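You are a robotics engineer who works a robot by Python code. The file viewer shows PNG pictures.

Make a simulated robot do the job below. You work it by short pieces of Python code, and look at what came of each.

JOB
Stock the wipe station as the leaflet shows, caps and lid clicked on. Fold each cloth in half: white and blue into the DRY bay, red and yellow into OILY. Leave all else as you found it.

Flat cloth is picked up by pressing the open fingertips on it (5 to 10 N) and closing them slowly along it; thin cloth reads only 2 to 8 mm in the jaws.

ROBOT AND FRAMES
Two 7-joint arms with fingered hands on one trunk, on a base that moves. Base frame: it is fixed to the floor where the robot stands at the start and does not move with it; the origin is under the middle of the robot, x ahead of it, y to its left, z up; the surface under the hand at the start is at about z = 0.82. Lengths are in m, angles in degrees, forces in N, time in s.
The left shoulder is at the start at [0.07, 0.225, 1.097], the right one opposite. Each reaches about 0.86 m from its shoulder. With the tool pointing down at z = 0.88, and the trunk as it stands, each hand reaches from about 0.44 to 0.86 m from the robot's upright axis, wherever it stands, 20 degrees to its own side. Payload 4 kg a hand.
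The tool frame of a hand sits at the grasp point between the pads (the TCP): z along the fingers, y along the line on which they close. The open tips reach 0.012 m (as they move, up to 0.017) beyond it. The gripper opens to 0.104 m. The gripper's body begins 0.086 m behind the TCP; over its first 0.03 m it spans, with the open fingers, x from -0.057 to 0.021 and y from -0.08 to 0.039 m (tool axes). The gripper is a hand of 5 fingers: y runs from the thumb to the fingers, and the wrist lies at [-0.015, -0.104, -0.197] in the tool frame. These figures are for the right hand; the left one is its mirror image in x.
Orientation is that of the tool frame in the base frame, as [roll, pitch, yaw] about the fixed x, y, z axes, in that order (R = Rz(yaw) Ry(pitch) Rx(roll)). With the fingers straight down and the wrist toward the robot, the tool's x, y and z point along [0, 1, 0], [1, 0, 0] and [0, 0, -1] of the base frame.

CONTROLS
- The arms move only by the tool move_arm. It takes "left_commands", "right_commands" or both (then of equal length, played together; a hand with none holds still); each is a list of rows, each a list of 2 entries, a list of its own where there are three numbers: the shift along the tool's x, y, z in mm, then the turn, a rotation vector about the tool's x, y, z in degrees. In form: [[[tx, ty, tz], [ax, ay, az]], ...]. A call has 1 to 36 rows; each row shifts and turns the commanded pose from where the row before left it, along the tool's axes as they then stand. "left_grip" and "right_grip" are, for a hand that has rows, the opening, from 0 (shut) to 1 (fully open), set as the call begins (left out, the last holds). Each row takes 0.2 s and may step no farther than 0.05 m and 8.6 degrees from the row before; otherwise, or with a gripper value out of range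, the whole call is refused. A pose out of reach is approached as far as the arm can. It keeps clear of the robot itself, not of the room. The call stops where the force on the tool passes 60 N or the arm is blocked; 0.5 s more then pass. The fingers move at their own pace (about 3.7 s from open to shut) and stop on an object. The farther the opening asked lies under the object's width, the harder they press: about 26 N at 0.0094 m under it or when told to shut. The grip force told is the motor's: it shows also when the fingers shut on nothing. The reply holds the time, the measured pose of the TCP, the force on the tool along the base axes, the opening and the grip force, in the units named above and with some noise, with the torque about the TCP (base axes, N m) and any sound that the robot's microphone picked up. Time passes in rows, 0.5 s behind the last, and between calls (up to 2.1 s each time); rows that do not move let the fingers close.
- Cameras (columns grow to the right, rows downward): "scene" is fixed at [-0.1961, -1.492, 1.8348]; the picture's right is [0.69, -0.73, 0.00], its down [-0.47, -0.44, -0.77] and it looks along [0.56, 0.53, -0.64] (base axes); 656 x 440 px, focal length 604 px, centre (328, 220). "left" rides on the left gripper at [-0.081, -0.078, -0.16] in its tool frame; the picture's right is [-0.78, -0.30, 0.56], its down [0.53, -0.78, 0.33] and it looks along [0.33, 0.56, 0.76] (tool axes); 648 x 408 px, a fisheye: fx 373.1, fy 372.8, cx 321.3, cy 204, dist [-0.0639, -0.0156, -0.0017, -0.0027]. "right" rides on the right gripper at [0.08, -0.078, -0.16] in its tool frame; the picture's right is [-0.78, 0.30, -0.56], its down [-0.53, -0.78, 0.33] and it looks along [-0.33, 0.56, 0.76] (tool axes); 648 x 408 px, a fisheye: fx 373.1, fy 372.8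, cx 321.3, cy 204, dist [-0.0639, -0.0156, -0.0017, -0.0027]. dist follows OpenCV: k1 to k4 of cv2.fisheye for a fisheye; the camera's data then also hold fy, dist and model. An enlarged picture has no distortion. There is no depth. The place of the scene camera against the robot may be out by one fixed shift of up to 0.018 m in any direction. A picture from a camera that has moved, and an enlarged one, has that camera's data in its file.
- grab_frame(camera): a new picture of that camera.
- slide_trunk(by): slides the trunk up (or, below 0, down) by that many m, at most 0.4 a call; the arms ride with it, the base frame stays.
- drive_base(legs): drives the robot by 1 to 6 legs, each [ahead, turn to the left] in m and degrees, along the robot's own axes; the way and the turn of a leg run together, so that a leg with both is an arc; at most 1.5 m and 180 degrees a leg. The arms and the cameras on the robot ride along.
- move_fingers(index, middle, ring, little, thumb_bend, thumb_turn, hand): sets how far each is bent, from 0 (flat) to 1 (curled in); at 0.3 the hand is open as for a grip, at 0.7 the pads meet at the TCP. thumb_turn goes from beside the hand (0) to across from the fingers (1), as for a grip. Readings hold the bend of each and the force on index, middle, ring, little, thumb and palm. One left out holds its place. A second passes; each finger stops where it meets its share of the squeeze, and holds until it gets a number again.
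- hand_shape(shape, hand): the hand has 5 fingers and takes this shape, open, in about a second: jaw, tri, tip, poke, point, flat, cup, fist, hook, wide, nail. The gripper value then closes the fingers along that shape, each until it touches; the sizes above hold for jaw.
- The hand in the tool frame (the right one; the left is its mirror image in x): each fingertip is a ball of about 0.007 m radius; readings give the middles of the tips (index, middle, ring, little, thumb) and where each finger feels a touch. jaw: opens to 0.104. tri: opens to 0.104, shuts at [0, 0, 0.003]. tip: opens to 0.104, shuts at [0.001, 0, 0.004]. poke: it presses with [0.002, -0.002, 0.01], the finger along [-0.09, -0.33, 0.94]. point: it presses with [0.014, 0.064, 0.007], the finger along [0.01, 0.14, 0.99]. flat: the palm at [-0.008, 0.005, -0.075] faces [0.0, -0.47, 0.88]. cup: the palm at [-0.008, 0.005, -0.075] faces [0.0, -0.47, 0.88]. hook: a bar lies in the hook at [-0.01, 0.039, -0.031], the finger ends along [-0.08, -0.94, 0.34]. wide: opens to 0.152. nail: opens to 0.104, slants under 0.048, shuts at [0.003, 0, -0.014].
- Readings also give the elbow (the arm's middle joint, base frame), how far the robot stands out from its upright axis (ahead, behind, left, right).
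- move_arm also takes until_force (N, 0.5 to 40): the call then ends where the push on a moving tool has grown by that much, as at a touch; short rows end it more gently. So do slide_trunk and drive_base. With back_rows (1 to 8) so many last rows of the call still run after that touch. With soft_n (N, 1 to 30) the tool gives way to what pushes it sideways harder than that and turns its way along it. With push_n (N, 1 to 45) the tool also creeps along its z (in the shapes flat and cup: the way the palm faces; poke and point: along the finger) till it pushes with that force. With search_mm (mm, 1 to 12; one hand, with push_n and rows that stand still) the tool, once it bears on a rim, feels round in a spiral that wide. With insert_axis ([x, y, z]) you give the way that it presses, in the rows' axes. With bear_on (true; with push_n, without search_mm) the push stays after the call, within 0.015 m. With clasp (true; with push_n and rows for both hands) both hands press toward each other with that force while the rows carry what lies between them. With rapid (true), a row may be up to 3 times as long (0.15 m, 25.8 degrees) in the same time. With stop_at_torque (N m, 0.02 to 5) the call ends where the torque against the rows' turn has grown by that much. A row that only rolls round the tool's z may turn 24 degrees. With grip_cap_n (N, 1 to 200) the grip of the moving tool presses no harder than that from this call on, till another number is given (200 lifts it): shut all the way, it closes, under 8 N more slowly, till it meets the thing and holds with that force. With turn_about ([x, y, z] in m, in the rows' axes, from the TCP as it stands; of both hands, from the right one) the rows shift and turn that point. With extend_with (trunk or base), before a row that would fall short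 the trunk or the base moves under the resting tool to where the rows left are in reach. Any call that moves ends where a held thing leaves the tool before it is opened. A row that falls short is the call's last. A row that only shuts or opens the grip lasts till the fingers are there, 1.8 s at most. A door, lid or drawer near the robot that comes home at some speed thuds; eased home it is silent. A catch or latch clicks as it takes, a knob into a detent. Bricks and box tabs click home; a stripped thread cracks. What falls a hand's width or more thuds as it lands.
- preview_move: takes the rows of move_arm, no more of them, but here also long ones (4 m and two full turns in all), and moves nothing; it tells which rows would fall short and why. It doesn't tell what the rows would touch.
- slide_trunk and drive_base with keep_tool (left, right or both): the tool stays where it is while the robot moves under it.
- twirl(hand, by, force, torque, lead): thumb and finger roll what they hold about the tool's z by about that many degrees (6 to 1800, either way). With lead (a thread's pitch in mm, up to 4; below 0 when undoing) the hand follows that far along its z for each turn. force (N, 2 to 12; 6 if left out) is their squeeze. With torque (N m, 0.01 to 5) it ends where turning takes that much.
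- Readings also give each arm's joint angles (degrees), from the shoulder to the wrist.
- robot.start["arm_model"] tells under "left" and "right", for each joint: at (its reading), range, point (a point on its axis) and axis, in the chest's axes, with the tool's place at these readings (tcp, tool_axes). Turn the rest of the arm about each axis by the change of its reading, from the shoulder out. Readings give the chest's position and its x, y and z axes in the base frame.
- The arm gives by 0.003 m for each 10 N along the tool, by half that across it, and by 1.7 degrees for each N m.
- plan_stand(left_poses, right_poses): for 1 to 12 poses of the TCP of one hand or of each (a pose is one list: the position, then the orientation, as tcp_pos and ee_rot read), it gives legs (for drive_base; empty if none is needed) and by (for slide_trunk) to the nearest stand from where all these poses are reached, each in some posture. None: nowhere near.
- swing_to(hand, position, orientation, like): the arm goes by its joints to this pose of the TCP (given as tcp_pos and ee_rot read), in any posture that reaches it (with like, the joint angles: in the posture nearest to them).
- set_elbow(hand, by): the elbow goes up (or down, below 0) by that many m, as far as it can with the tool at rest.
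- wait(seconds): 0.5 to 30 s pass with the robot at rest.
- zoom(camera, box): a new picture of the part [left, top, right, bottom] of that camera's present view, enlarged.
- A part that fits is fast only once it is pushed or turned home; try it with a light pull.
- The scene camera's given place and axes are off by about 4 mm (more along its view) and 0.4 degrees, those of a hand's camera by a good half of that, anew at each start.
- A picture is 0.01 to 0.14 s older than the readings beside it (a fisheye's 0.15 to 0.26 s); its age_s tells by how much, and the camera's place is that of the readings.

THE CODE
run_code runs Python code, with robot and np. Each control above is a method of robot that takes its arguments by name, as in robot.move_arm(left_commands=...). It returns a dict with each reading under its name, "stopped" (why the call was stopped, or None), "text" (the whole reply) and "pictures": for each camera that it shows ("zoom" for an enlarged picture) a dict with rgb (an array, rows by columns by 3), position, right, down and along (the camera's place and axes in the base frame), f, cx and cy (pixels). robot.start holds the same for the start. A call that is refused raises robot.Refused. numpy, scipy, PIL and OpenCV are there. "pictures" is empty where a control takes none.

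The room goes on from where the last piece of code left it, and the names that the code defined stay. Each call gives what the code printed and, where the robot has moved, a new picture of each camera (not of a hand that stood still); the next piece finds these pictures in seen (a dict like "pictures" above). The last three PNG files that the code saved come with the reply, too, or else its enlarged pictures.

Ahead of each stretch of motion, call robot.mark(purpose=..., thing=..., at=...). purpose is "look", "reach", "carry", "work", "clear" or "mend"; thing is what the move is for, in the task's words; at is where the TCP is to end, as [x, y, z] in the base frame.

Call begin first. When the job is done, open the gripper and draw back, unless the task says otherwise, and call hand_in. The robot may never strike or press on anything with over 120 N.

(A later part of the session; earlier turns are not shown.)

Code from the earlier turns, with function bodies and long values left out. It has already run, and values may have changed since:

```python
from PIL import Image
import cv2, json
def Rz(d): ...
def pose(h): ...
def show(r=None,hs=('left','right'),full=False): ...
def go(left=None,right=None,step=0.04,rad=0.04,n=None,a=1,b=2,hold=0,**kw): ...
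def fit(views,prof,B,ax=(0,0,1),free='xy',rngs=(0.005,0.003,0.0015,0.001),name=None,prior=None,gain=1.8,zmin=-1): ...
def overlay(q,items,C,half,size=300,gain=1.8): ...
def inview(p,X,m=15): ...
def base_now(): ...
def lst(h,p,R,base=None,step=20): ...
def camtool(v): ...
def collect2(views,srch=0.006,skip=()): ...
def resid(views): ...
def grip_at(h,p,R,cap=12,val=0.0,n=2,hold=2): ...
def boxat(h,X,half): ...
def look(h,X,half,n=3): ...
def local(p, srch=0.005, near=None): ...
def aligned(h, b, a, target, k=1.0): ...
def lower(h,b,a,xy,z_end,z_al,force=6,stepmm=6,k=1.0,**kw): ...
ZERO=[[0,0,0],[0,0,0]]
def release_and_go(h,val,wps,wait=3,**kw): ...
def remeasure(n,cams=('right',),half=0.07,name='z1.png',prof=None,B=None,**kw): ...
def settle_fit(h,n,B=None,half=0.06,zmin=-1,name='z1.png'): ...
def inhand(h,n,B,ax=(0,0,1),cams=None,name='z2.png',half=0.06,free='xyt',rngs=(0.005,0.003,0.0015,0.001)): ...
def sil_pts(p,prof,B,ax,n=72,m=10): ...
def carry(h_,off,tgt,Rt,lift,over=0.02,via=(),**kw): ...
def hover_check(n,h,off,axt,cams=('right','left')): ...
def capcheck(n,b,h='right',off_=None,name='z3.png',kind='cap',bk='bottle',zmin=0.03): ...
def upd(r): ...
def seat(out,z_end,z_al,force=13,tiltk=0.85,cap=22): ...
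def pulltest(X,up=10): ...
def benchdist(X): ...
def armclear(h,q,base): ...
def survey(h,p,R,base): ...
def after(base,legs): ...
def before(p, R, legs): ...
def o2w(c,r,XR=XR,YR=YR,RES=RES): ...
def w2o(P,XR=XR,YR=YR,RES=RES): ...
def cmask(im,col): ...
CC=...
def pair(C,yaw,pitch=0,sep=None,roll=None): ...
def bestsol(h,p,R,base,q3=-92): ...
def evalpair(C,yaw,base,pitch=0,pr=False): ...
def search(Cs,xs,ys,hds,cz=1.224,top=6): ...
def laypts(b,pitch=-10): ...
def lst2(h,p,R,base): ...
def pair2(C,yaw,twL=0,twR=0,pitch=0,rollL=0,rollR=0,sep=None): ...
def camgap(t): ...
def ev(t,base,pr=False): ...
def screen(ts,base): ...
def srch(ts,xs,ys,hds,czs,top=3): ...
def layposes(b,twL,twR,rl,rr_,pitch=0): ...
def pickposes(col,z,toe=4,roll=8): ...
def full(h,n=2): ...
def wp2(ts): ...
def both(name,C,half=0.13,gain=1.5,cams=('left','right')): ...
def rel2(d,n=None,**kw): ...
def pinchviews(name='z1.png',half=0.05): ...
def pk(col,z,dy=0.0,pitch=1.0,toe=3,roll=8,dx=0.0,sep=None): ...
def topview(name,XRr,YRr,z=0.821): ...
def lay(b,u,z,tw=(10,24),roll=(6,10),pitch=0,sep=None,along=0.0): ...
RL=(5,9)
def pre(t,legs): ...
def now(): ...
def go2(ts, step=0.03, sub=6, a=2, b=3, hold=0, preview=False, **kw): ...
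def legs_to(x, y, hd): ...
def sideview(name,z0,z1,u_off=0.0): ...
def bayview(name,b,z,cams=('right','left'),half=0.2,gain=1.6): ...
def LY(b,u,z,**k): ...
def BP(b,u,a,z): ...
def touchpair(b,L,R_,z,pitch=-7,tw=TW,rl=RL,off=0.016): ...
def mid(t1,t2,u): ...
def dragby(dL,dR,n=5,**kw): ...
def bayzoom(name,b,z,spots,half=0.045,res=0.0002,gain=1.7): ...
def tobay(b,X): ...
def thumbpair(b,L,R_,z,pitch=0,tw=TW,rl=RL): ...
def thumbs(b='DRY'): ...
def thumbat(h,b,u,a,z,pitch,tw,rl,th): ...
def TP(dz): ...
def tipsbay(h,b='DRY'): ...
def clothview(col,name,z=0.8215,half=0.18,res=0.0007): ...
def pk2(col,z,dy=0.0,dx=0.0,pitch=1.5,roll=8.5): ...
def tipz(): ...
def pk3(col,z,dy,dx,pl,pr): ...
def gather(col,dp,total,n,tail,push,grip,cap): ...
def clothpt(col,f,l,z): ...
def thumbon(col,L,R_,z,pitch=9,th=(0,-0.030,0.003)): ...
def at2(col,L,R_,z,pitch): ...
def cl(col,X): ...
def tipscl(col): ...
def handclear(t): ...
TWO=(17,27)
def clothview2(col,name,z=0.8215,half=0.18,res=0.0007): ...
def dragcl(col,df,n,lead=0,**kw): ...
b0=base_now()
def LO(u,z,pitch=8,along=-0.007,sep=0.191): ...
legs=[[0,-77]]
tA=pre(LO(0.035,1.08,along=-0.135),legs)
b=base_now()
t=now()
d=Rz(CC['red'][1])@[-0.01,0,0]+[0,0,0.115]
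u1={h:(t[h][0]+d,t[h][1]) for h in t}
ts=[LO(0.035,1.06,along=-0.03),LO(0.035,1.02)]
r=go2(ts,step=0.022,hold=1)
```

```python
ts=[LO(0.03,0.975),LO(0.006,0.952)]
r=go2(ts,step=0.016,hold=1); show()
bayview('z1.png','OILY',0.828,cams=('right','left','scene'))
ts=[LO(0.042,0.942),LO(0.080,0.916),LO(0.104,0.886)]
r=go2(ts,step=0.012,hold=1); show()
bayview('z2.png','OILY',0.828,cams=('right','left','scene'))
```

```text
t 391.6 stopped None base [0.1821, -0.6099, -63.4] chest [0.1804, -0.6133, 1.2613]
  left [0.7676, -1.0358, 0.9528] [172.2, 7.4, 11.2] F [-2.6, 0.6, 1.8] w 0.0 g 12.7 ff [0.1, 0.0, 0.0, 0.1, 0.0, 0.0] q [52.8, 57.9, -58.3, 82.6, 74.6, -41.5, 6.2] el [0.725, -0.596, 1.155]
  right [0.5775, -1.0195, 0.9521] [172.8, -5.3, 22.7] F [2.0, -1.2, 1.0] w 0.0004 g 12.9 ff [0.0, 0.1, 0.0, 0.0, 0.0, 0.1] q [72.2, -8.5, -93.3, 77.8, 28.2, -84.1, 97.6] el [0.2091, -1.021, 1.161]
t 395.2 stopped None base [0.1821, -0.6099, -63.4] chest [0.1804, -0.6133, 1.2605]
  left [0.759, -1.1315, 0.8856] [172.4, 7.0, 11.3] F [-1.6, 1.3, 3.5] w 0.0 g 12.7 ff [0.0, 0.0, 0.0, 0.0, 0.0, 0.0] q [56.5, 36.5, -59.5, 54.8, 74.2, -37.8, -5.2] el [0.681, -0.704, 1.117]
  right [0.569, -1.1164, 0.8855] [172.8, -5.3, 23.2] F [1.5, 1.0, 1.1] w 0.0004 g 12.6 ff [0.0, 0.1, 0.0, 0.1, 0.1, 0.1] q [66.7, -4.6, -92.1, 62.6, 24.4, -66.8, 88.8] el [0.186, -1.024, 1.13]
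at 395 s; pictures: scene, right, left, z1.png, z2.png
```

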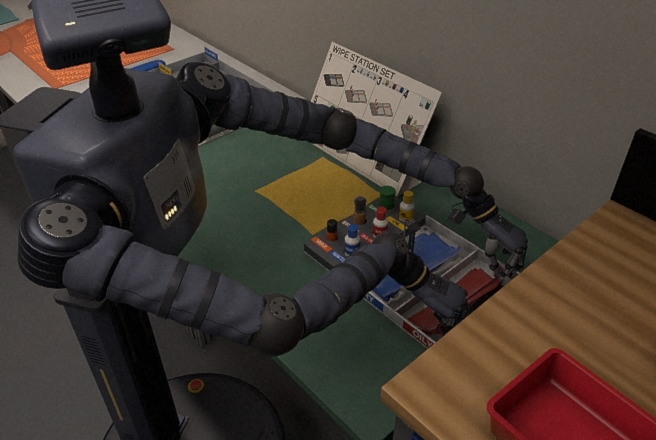

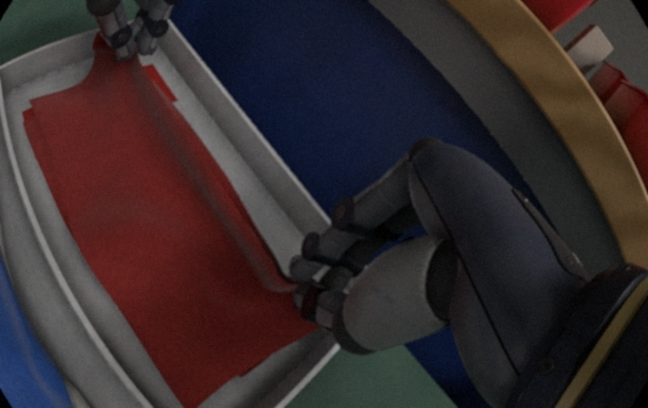

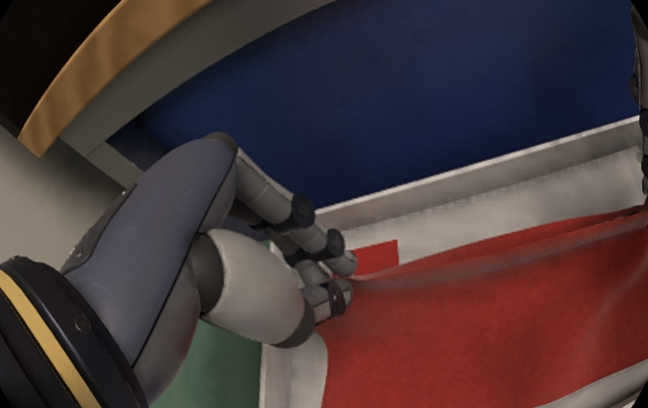

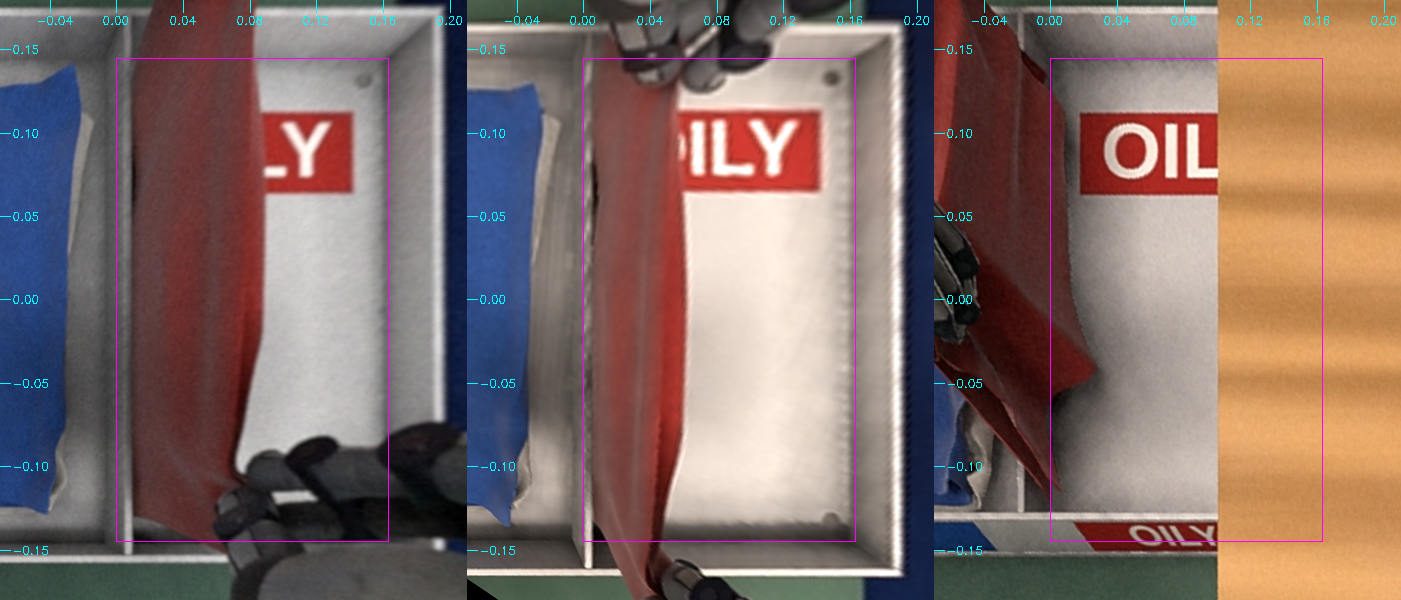

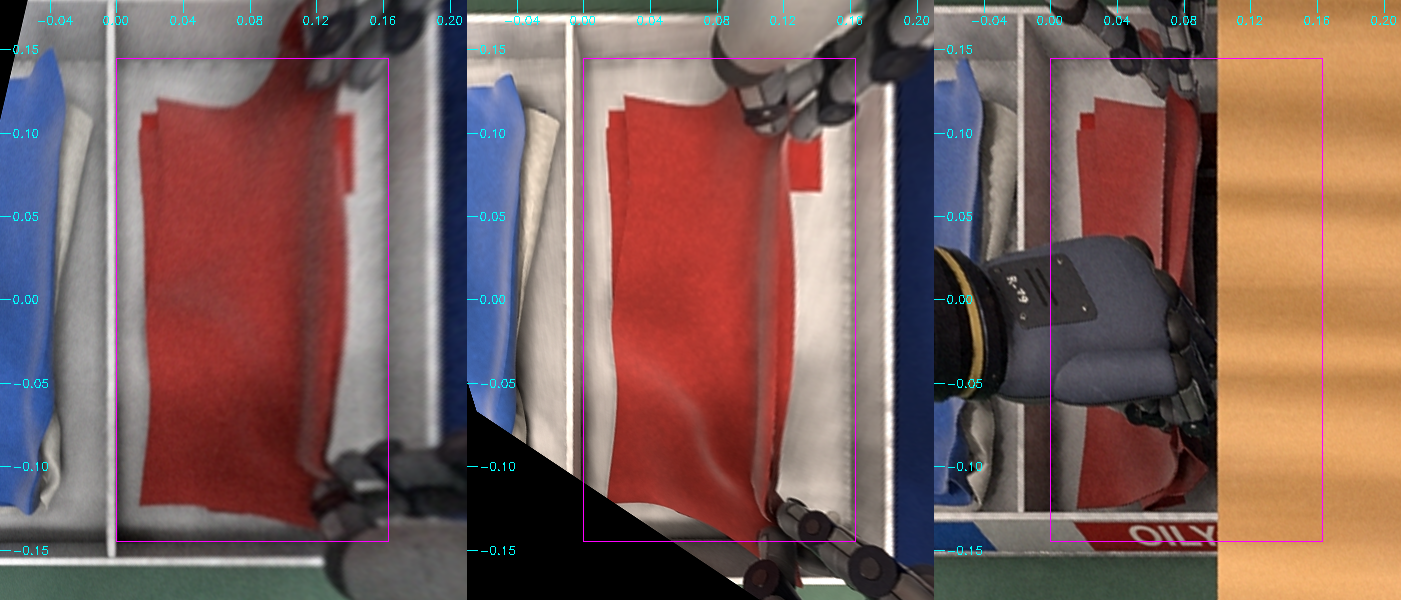

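```python
r=go2([LO(0.119,0.864,along=-0.004),LO(0.124,0.847,along=-0.003),LO(0.118,0.846,along=-0.003)],step=0.01); show()
robot.mark(purpose='clear',thing='red cloth',at=[float(x) for x in LO(0.10,0.92)['left'][0]])
r=upd(robot.move_arm(left_commands=[ZERO]*2,right_commands=[ZERO]*2,left_grip=0.17,right_grip=0.17)); show()
r=go2([LO(0.117,0.875,along=-0.003),LO(0.09,0.93,along=-0.01)],step=0.022,hold=1); show()
bayview('z2.png','OILY',0.828,cams=('right','left','scene'))
```

```text
t 397.1 stopped None base [0.1821, -0.6099, -63.4] chest [0.1805, -0.613, 1.2605]
  left [0.7625, -1.1476, 0.8469] [172.5, 7.2, 11.4] F [-2.7, -0.7, 0.2] w 0.0 g 12.7 ff [0.0, 0.1, 0.0, 0.0, 0.0, 0.1] q [56.2, 28.7, -56.9, 40.4, 79.6, -35.0, -17.8] el [0.655, -0.738, 1.104]
  right [0.5719, -1.1305, 0.847] [172.8, -5.3, 23.2] F [1.3, 0.1, 1.6] w 0.0004 g 13.1 ff [0.1, 0.0, 0.1, 0.0, 0.0, 0.1] q [63.3, -7.1, -92.6, 53.2, 22.2, -59.9, 87.7] el [0.194, -1.009, 1.114]
t 398.6 stopped None base [0.1821, -0.6099, -63.4] chest [0.1804, -0.6134, 1.2605]
  left [0.7626, -1.1479, 0.8463] [172.5, 7.2, 11.3] F [0.3, -0.7, 0.6] w 0.0179 g 0.0 ff [0.1, 0.0, 0.0, 0.0, 0.0, 0.1] q [56.2, 28.6, -56.8, 40.1, 79.8, -35.0, -18.2] el [0.654, -0.738, 1.104]
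  right [0.5715, -1.1309, 0.8464] [172.8, -5.2, 23.1] F [-0.9, 0.4, 1.4] w 0.0183 g 0.0 ff [0.0, 0.0, 0.0, 0.0, 0.0, 0.0] q [63.3, -7.1, -92.6, 53.2, 22.2, -59.8, 87.7] el [0.194, -1.009, 1.114]
t 401.0 stopped None base [0.1821, -0.6099, -63.4] chest [0.1804, -0.6134, 1.2614]
  left [0.7571, -1.1189, 0.9296] [172.2, 7.4, 11.3] F [-1.2, 0.3, 0.9] w 0.0179 g 0.2 ff [0.1, 0.0, 0.0, 0.0, 0.1, 0.1] q [58.1, 42.0, -59.7, 64.2, 72.4, -41.7, 1.4] el [0.698, -0.682, 1.134]
  right [0.5674, -1.1027, 0.9293] [172.8, -5.2, 23.1] F [-0.5, -1.4, -0.1] w 0.0183 g 0.2 ff [0.1, 0.0, 0.0, 0.0, 0.0, 0.0] q [69.5, -3.1, -89.6, 70.0, 26.2, -73.5, 88.3] el [0.181, -1.035, 1.147]
at 401 s; pictures: scene, right, left, z2.png
```

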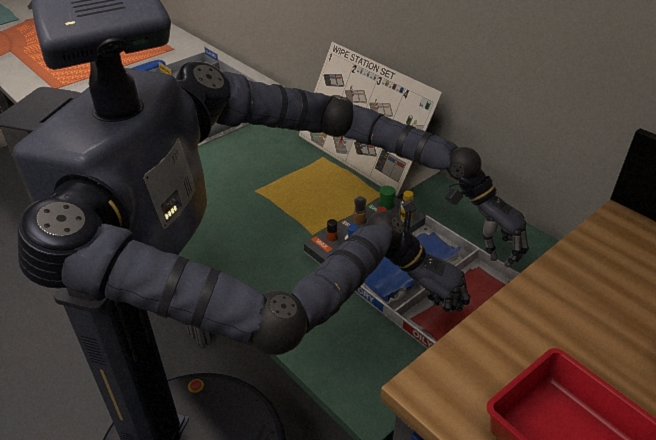

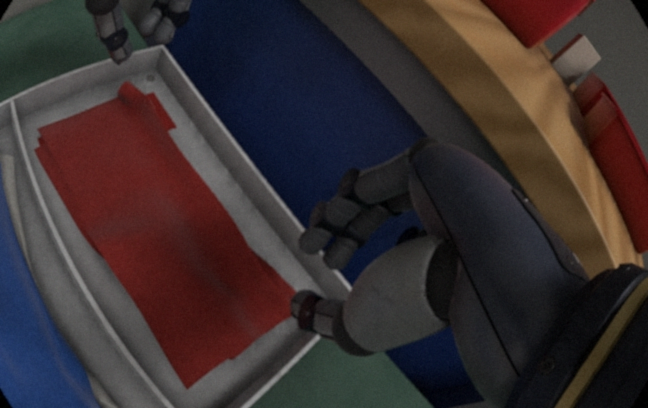

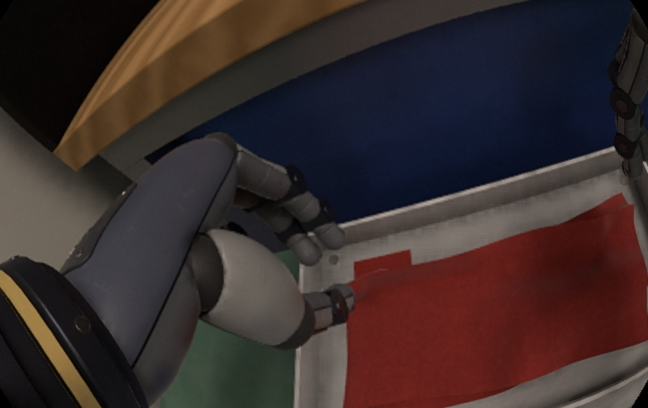

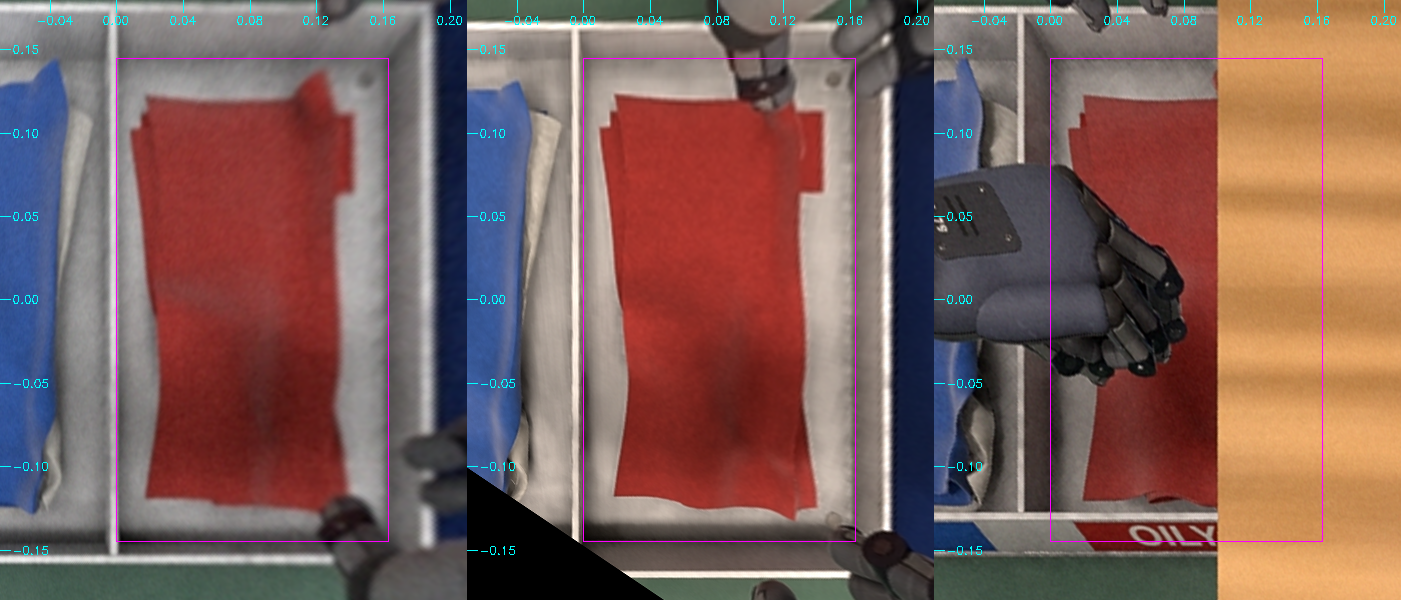

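```python
ims=[]
for c,X,hf in(('scene',BP('OILY',0.06,-0.105,0.828),0.05),('right',BP('OILY',0.06,-0.105,0.828),0.055),('left',BP('OILY',0.07,-0.09,0.828),0.07),('right',BP('OILY',0.04,-0.02,0.828),0.07)):
    v=look(c,X,hf,3); im=np.clip(v['rgb']*2.0,0,255).astype(np.uint8); s=600/max(im.shape[:2]); im=cv2.resize(im,None,fx=s,fy=s,interpolation=cv2.INTER_CUBIC); o=np.zeros((600,600,3),np.uint8); o[:im.shape[0],:im.shape[1]]=im[:600,:600]; ims.append(o)
Image.fromarray(np.vstack([np.hstack(ims[:2]),np.hstack(ims[2:])])).save('z1.png')
```

```text
at 401 s; pictures: z1.png
```

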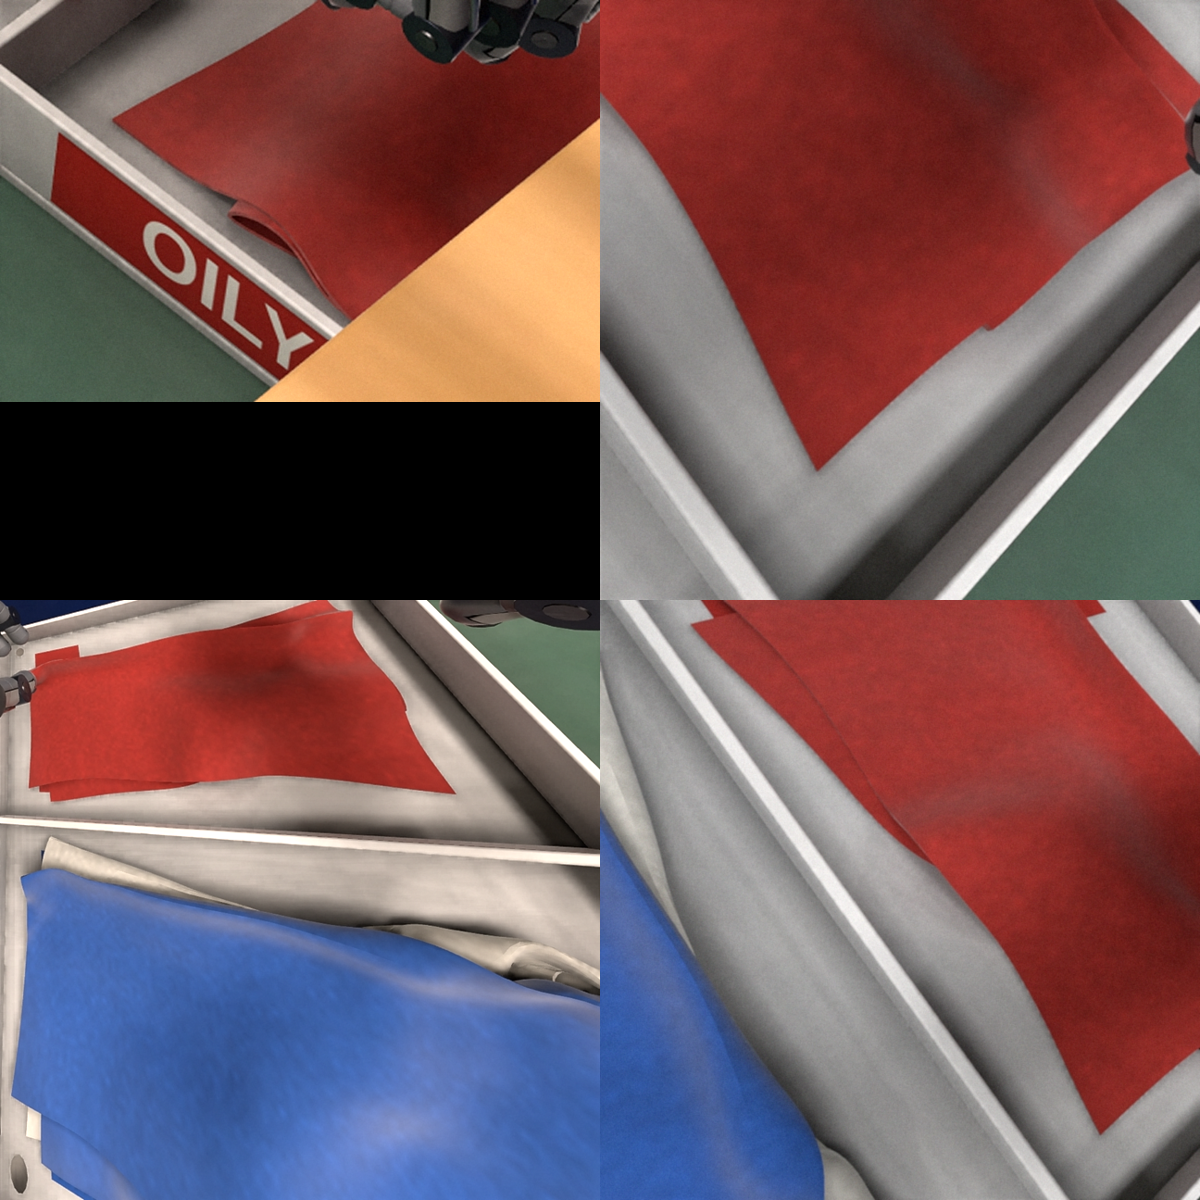

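```python
v=look('scene',BP('OILY',0.068,-0.12,0.827),0.036,6); im=np.clip((v['rgb']/255.)**0.8*255*1.7,0,255).astype(np.uint8); Image.fromarray(cv2.resize(im,None,fx=1.9,fy=1.9,interpolation=cv2.INTER_CUBIC)).save('z1.png')
v=look('left',BP('OILY',0.07,-0.03,0.827),0.11,4); g=v['rgb'][...,0].astype(np.float32); g=np.clip((g-cv2.GaussianBlur(g,(0,0),25))*9+128,0,255).astype(np.uint8)
v2=look('right',BP('OILY',0.07,-0.05,0.827),0.10,4); g2=cv2.GaussianBlur(v2['rgb'][...,0].astype(np.float32),(0,0),1.2); g2=np.clip((g2-cv2.GaussianBlur(g2,(0,0),25))*12+128,0,255).astype(np.uint8)
Image.fromarray(np.hstack([cv2.resize(g,(648,648)),cv2.resize(g2,(648,648))])).save('z2.png')
```

```text
at 401 s; pictures: z1.png, z2.png
```

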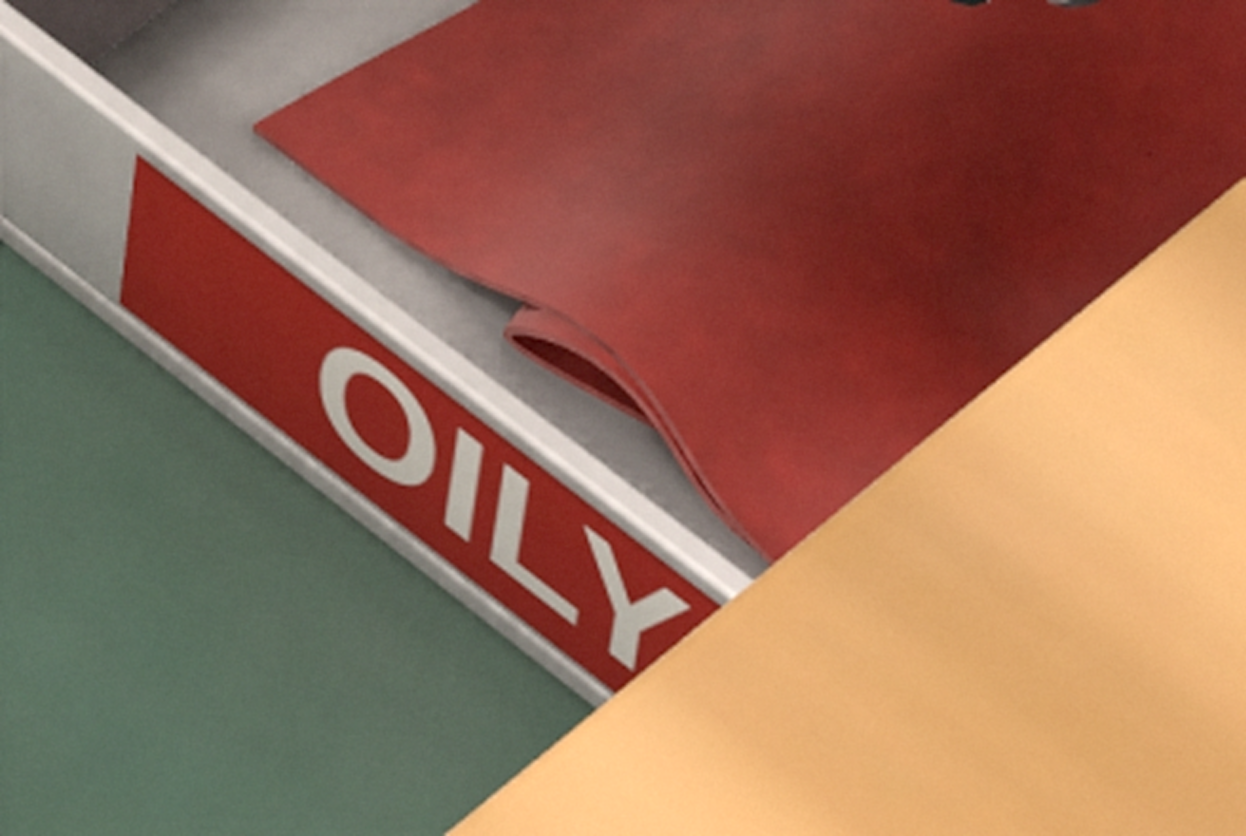

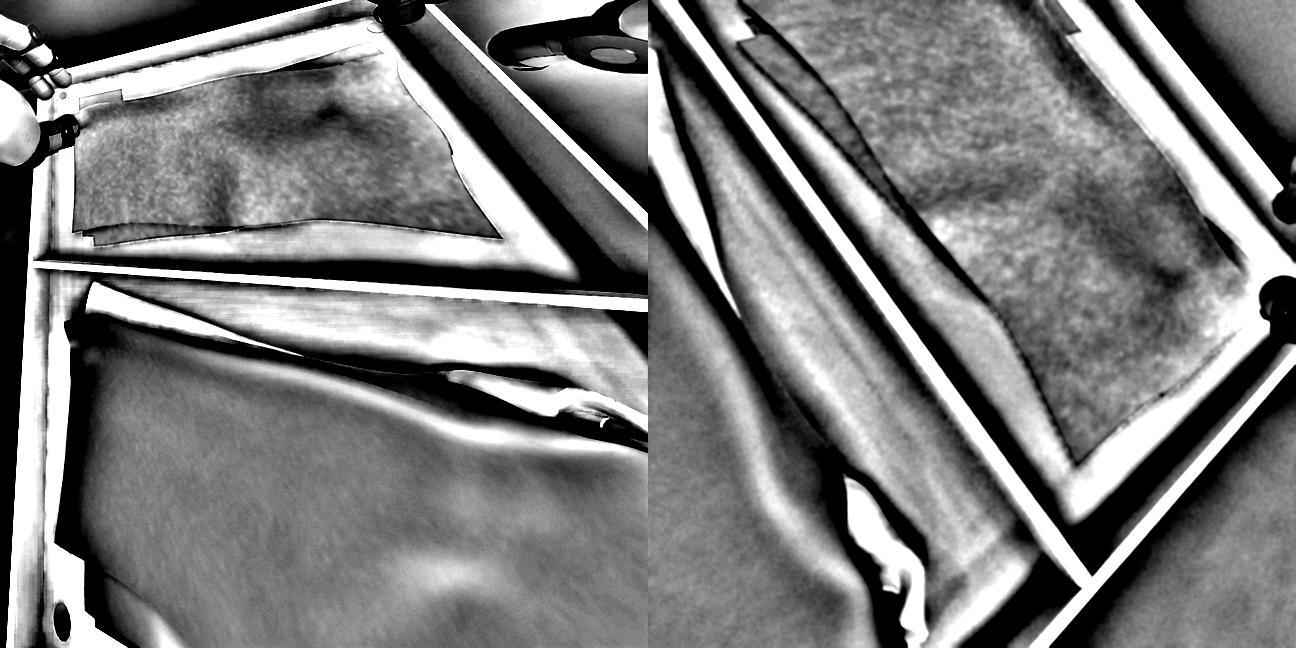

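```python
bayzoom('b2.png','OILY',0.826,[('left',0.115,0.095),('right',0.115,0.095),('left',0.115,-0.095),('right',0.115,-0.095)],gain=1.9)
for tw,rl in(((15,18),(7,10)),((17,22),(6,9)),((12,16),(8,9))):
    for u,z,p in((0.112,0.836,0),(0.10,0.836,4),(-0.012,0.96,4)):
        t=lay('OILY',u,z,tw,rl,pitch=p,sep=0.19); print(tw,rl,u,round(camgap(t),3),handclear(t)); ev(t,base_now(),True)
print(robot.start['arm_model']['right']['joints'][5] if 'joints' in robot.start['arm_model']['right'] else robot.start['arm_model']['right'])
```

```text
(15, 18) (7, 10) 0.112 0.086 [0.033, 0.019]
    left D=0.633 [ 69.  24. -93.  26. 117. -35. -29.] m23 elbow [ 0.65 -0.78  1.15] [0.385, 0.137, 0.059]
    right D=0.604 [  68.  -11. -102.   46.   38.  -57.   97.] m12 elbow [ 0.22 -1.    1.14] [0.147, 0.114, 0.046]
(15, 18) (7, 10) 0.1 0.086 [0.047, 0.036]
    left D=0.619 [ 68.  31. -95.  37. 119. -28. -28.] m35 elbow [ 0.67 -0.75  1.15] [0.418, 0.162, 0.077]
    right D=0.598 [ 62. -11. -92.  49.  23. -63.  96.] m12 elbow [ 0.21 -0.99  1.11] [0.149, 0.138, 0.064]
(15, 18) (7, 10) -0.012 0.086 [0.159, 0.148]
    left D=0.513 [  86.   61. -104.   81.   99.  -31.    0.] m42 elbow [ 0.74 -0.61  1.24] [0.584, 0.288, 0.189]
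    right D=0.533 [ 79. -13. -99.  75.  39. -85. 110.] m10 elbow [ 0.23 -1.01  1.2 ] [0.168, 0.173, 0.176]
(17, 22) (6, 9) 0.112 0.088 [0.032, 0.016]
    left D=0.628 [ 69.  26. -94.  30. 112. -33. -21.] m28 elbow [ 0.65 -0.77  1.15] [0.391, 0.136, 0.059]
    right D=0.604 [  68.  -10. -102.   47.   39.  -55.   92.] m12 elbow [ 0.21 -1.01  1.14] [0.145, 0.11, 0.044]
(17, 22) (6, 9) 0.1 0.088 [0.047, 0.033]
    left D=0.615 [ 68.  32. -96.  40. 113. -26. -19.] m38 elbow [ 0.68 -0.74  1.15] [0.422, 0.162, 0.077]
    right D=0.597 [  67.  -11. -102.   50.   32.  -59.   97.] m12 elbow [ 0.21 -1.    1.13] [0.146, 0.132, 0.062]
(17, 22) (6, 9) -0.012 0.088 [0.159, 0.145]
    left D=0.507 [  86.   62. -105.   83.   93.  -30.    7.] m41 elbow [ 0.74 -0.6   1.25] [0.586, 0.288, 0.189]
    right D=0.531 [ 79. -12. -98.  76.  39. -83. 106.] m11 elbow [ 0.23 -1.02  1.2 ] [0.166, 0.171, 0.174]
(12, 16) (8, 9) 0.112 0.085 [0.033, 0.022]
    left D=0.639 [ 68.  21. -91.  17. 124. -40. -40.] m15 elbow [ 0.63 -0.79  1.14] [0.369, 0.137, 0.058]
    right D=0.608 [ 64. -12. -92.  44.  30. -61.  93.] m11 elbow [ 0.22 -0.99  1.12] [0.15, 0.118, 0.048]
(12, 16) (8, 9) 0.1 0.085 [0.048, 0.038]
    left D=0.626 [ 68.  30. -93.  33. 126. -32. -37.] m30 elbow [ 0.67 -0.76  1.15] [0.41, 0.162, 0.076]
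    right D=0.602 [ 62. -12. -92.  47.  24. -65.  97.] m10 elbow [ 0.22 -0.99  1.11] [0.153, 0.143, 0.066]
(12, 16) (8, 9) -0.012 0.085 [0.16, 0.15]
    left D=0.520 [  85.   61. -103.   79.  106.  -32.   -9.] m43 elbow [ 0.74 -0.61  1.24] [0.581, 0.288, 0.188]
    right D=0.538 [ 79. -14. -99.  73.  40. -86. 112.] m8 elbow [ 0.24 -1.01  1.2 ] [0.174, 0.179, 0.178]
{'at': [44.63, 126.42, -43.23, 119.22, 113.74, -47.14, 2.98], 'range': [[-66.0, 170.0], [-23.0, 147.0], [-147.0, 147.0], [2.0, 144.0], [-164.0, 164.0], [-115.0, 115.0], [-172.0, 172.0]], 'point': [[0.0698, -0.1548, 0.0001], [0.0698, -0.2248, 0.0001], [0.0285, -0.3044, 0.042], [-0.0497, -0.4984, 0.142], [0.0505, -0.5127, 0.1405], [0.26, -0.5047, 0.119], [0.2932, -0.5046, 0.0751]], 'axis': [[0.0, -1.0, 0.0002], [-0.7116, -0.0001, -0.7026], [-0.4172, -0.8046, 0.4227], [0.0754, 0.4328, 0.8983], [0.9941, 0.038, -0.1017], [0.0412, -0.9987, 0.0296], [0.6025, 0.0012, -0.7981]], 'slides': [False, False, False, False, False, False, False], 'tcp': [0.3646, -0.4894, -0.0781], 'tool_axes': [[0.0003, 1.0, 0.0018], [1.0, -0.0003, 0.0009], [0.0009, 0.0018, -1.0]]}
at 401 s; pictures: b2.png
```

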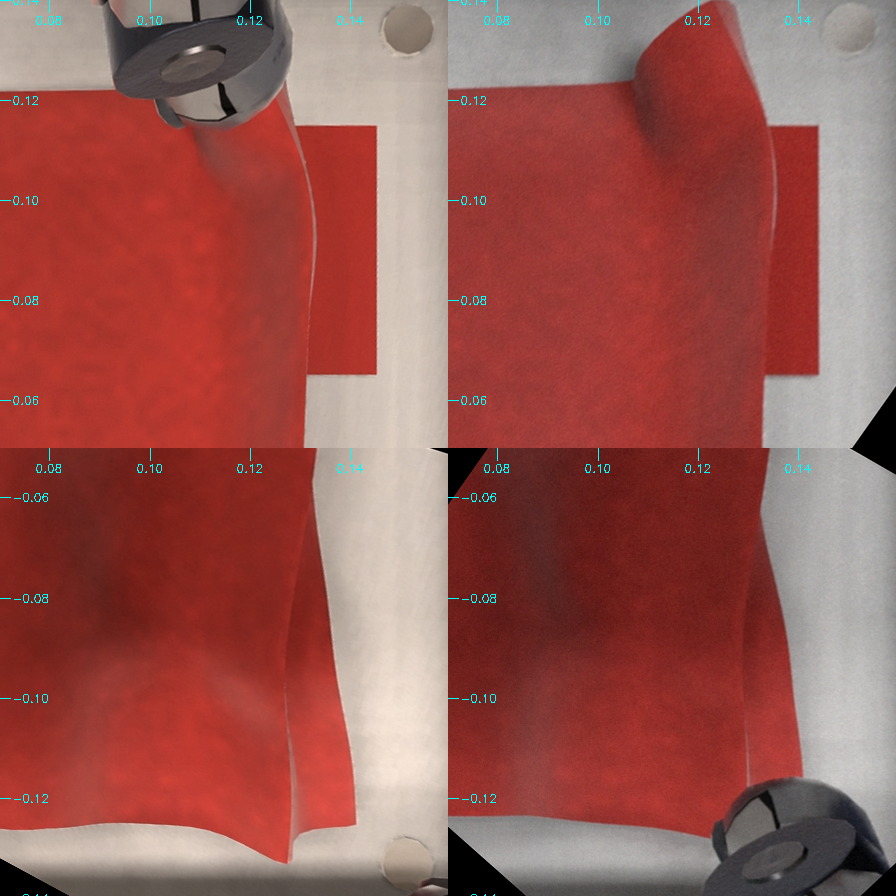

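```python
TWR=(17,21); RLR=(6.5,9.5)
def bp2(L,R_,z,pitch,b='OILY',tw=TWR,rl=RLR):
    t=lay(b,0.08,z,tw,rl,pitch=pitch); return {h:(BP(b,u,a,z),t[h][1]) for h,(u,a) in(('left',L),('right',R_))}
S0=[bp2((0.056,0.088),(0.052,-0.103),z,-2) for z in(0.86,0.840)]
print(camgap(S0[1])); ev(S0[1],base_now(),True)
assert go2(S0+[bp2((0.103,0.088),(0.101,-0.103),0.836,3.5)],preview=True)
robot.mark(purpose='mend',thing='red cloth',at=[float(x) for x in S0[1]['left'][0]])
r=go2(S0,step=0.025,left_grip=0.28,right_grip=0.28)
r=upd(robot.move_arm(left_commands=[ZERO]*6,right_commands=[ZERO]*6,push_n=5.5)); show(); print(tipz())
r=dragby((-0.016,0.0),(-0.016,0.0),n=4,push_n=5); show()
print({h:tipsbay(h,'OILY')[1] for h in('left','right')})
bayview('z2.png','OILY',0.826,cams=('right','left'))
```

```text
0.09104744305620373
    left D=0.590 [ 71.  40. -99.  54.  99. -30.  -4.] m48 elbow [ 0.7  -0.71  1.17] [0.46, 0.186, 0.113]
    right D=0.576 [ 63.  -8. -94.  59.  30. -66.  97.] m14 elbow [ 0.2  -1.01  1.11] [0.141, 0.137, 0.102]
8 rows every row is in reach
t 404.3 stopped None base [0.1821, -0.6099, -63.4] chest [0.1794, -0.6125, 1.2623]
  left [0.7621, -1.0849, 0.8382] [-178.5, 5.8, 12.4] F [-1.1, 0.0, 5.1] w 0.0293 g 0.0 ff [0.1, 0.0, 0.0, 0.0, 0.0, 0.0] q [54.2, 37.4, -61.4, 53.3, 73.9, -42.4, -5.5] el [0.681, -0.695, 1.111]
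  right [0.5737, -1.0647, 0.8403] [-178.3, -10.4, 15.7] F [-1.4, 0.4, 5.8] w 0.0289 g 0.1 ff [0.0, 0.0, 0.0, 0.1, 0.0, 0.1] q [60.3, -8.3, -89.6, 58.5, 26.0, -67.0, 94.5] el [0.196, -0.998, 1.102]
{'left': array([0.8354, 0.834 , 0.8349]), 'right': array([0.838 , 0.8335, 0.8377])}
t 405.6 stopped None base [0.1821, -0.6099, -63.4] chest [0.1794, -0.6126, 1.2622]
  left [0.7634, -1.0701, 0.839] [-178.6, 5.9, 12.3] F [-1.4, -1.9, 5.7] w 0.0293 g 0.0 ff [0.1, 0.0, 0.0, 0.1, 0.0, 0.0] q [52.6, 40.4, -61.2, 57.6, 73.5, -42.3, -3.9] el [0.688, -0.678, 1.11]
  right [0.5747, -1.0491, 0.8409] [-178.3, -10.4, 15.6] F [-1.5, -1.5, 5.9] w 0.0293 g 0.0 ff [0.0, 0.0, 0.0, 0.1, 0.0, 0.0] q [59.7, -8.7, -89.8, 60.6, 24.9, -69.1, 96.1] el [0.197, -0.995, 1.099]
{'left': array([0.059, 0.102, 0.834]), 'right': array([ 0.059, -0.101,  0.834])}
at 406 s; pictures: scene, right, left, z2.png
```

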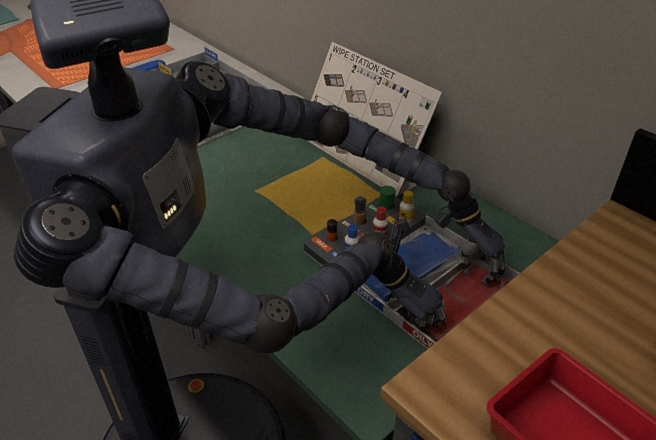

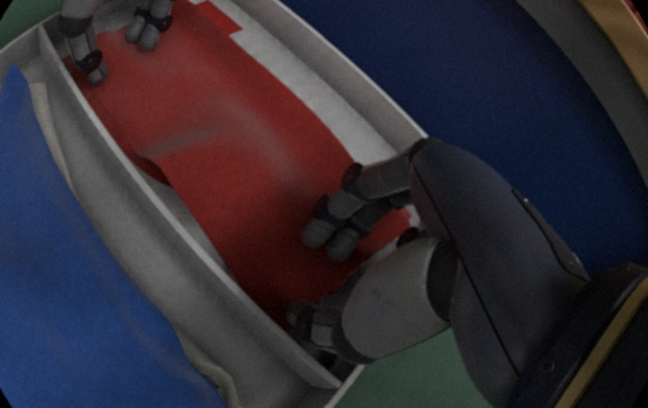

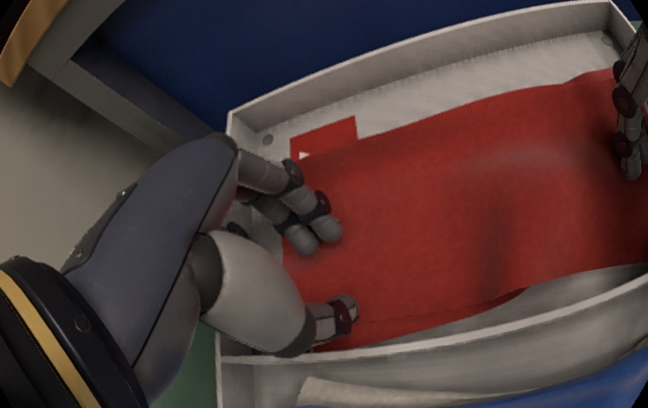

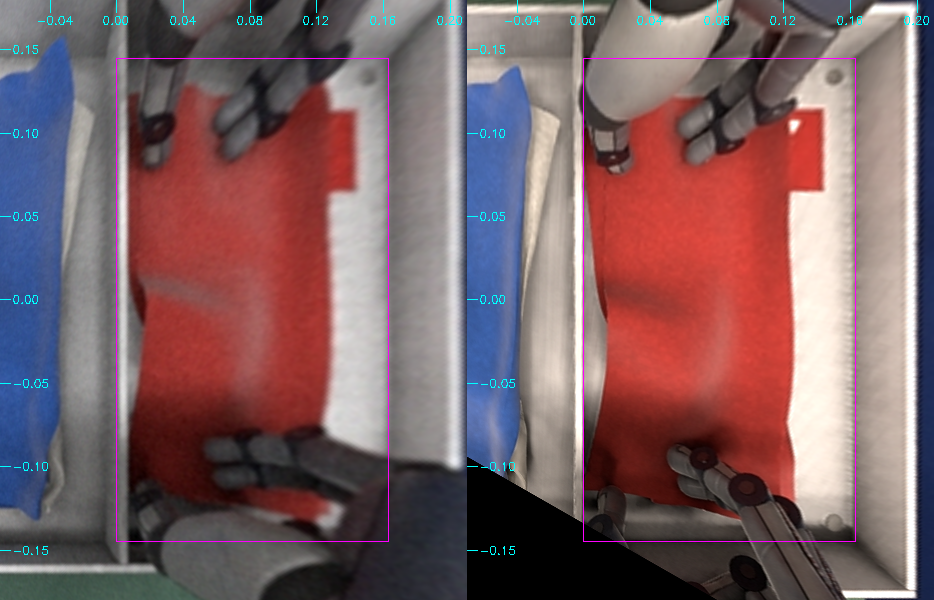

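```python
t=now(); up={h:(t[h][0]+[0,0,0.014],t[h][1]) for h in t}
H1=bp2((0.102,0.088),(0.099,-0.101),0.856,4)
r=go(**wp2([up,H1]),step=0.016,rad=0.012,hold=1); show()
print({h:[tipsbay(h,'OILY')[i] for i in(0,1,4)] for h in('left','right')})
bayzoom('b2.png','OILY',0.828,[('left',0.105,0.09),('right',0.105,0.09),('left',0.105,-0.095),('right',0.105,-0.095)],gain=1.9)
pinchviews(half=0.05)
```

```text
t 407.6 stopped None base [0.1821, -0.6099, -63.4] chest [0.1804, -0.6133, 1.2622]
  left [0.7591, -1.1302, 0.8537] [176.7, 7.8, 11.6] F [-0.8, 1.0, 0.3] w 0.0289 g 0.0 ff [0.0, 0.0, 0.0, 0.1, 0.0, 0.0] q [56.4, 31.4, -57.8, 44.9, 77.0, -40.0, -12.3] el [0.664, -0.727, 1.11]
  right [0.5711, -1.1117, 0.8524] [176.8, -8.0, 16.6] F [-0.5, 0.2, 0.2] w 0.0289 g 0.1 ff [0.0, 0.1, 0.0, 0.1, 0.1, 0.1] q [62.1, -7.7, -89.0, 55.1, 23.2, -65.4, 91.4] el [0.196, -1.004, 1.111]
{'left': [array([0.124, 0.085, 0.853]), array([0.119, 0.102, 0.85 ]), array([0.08 , 0.082, 0.849])], 'right': [array([ 0.115, -0.084,  0.851]), array([ 0.122, -0.101,  0.848]), array([ 0.078, -0.11 ,  0.848])]}
at 408 s; pictures: scene, right, left, b2.png, z1.png
```

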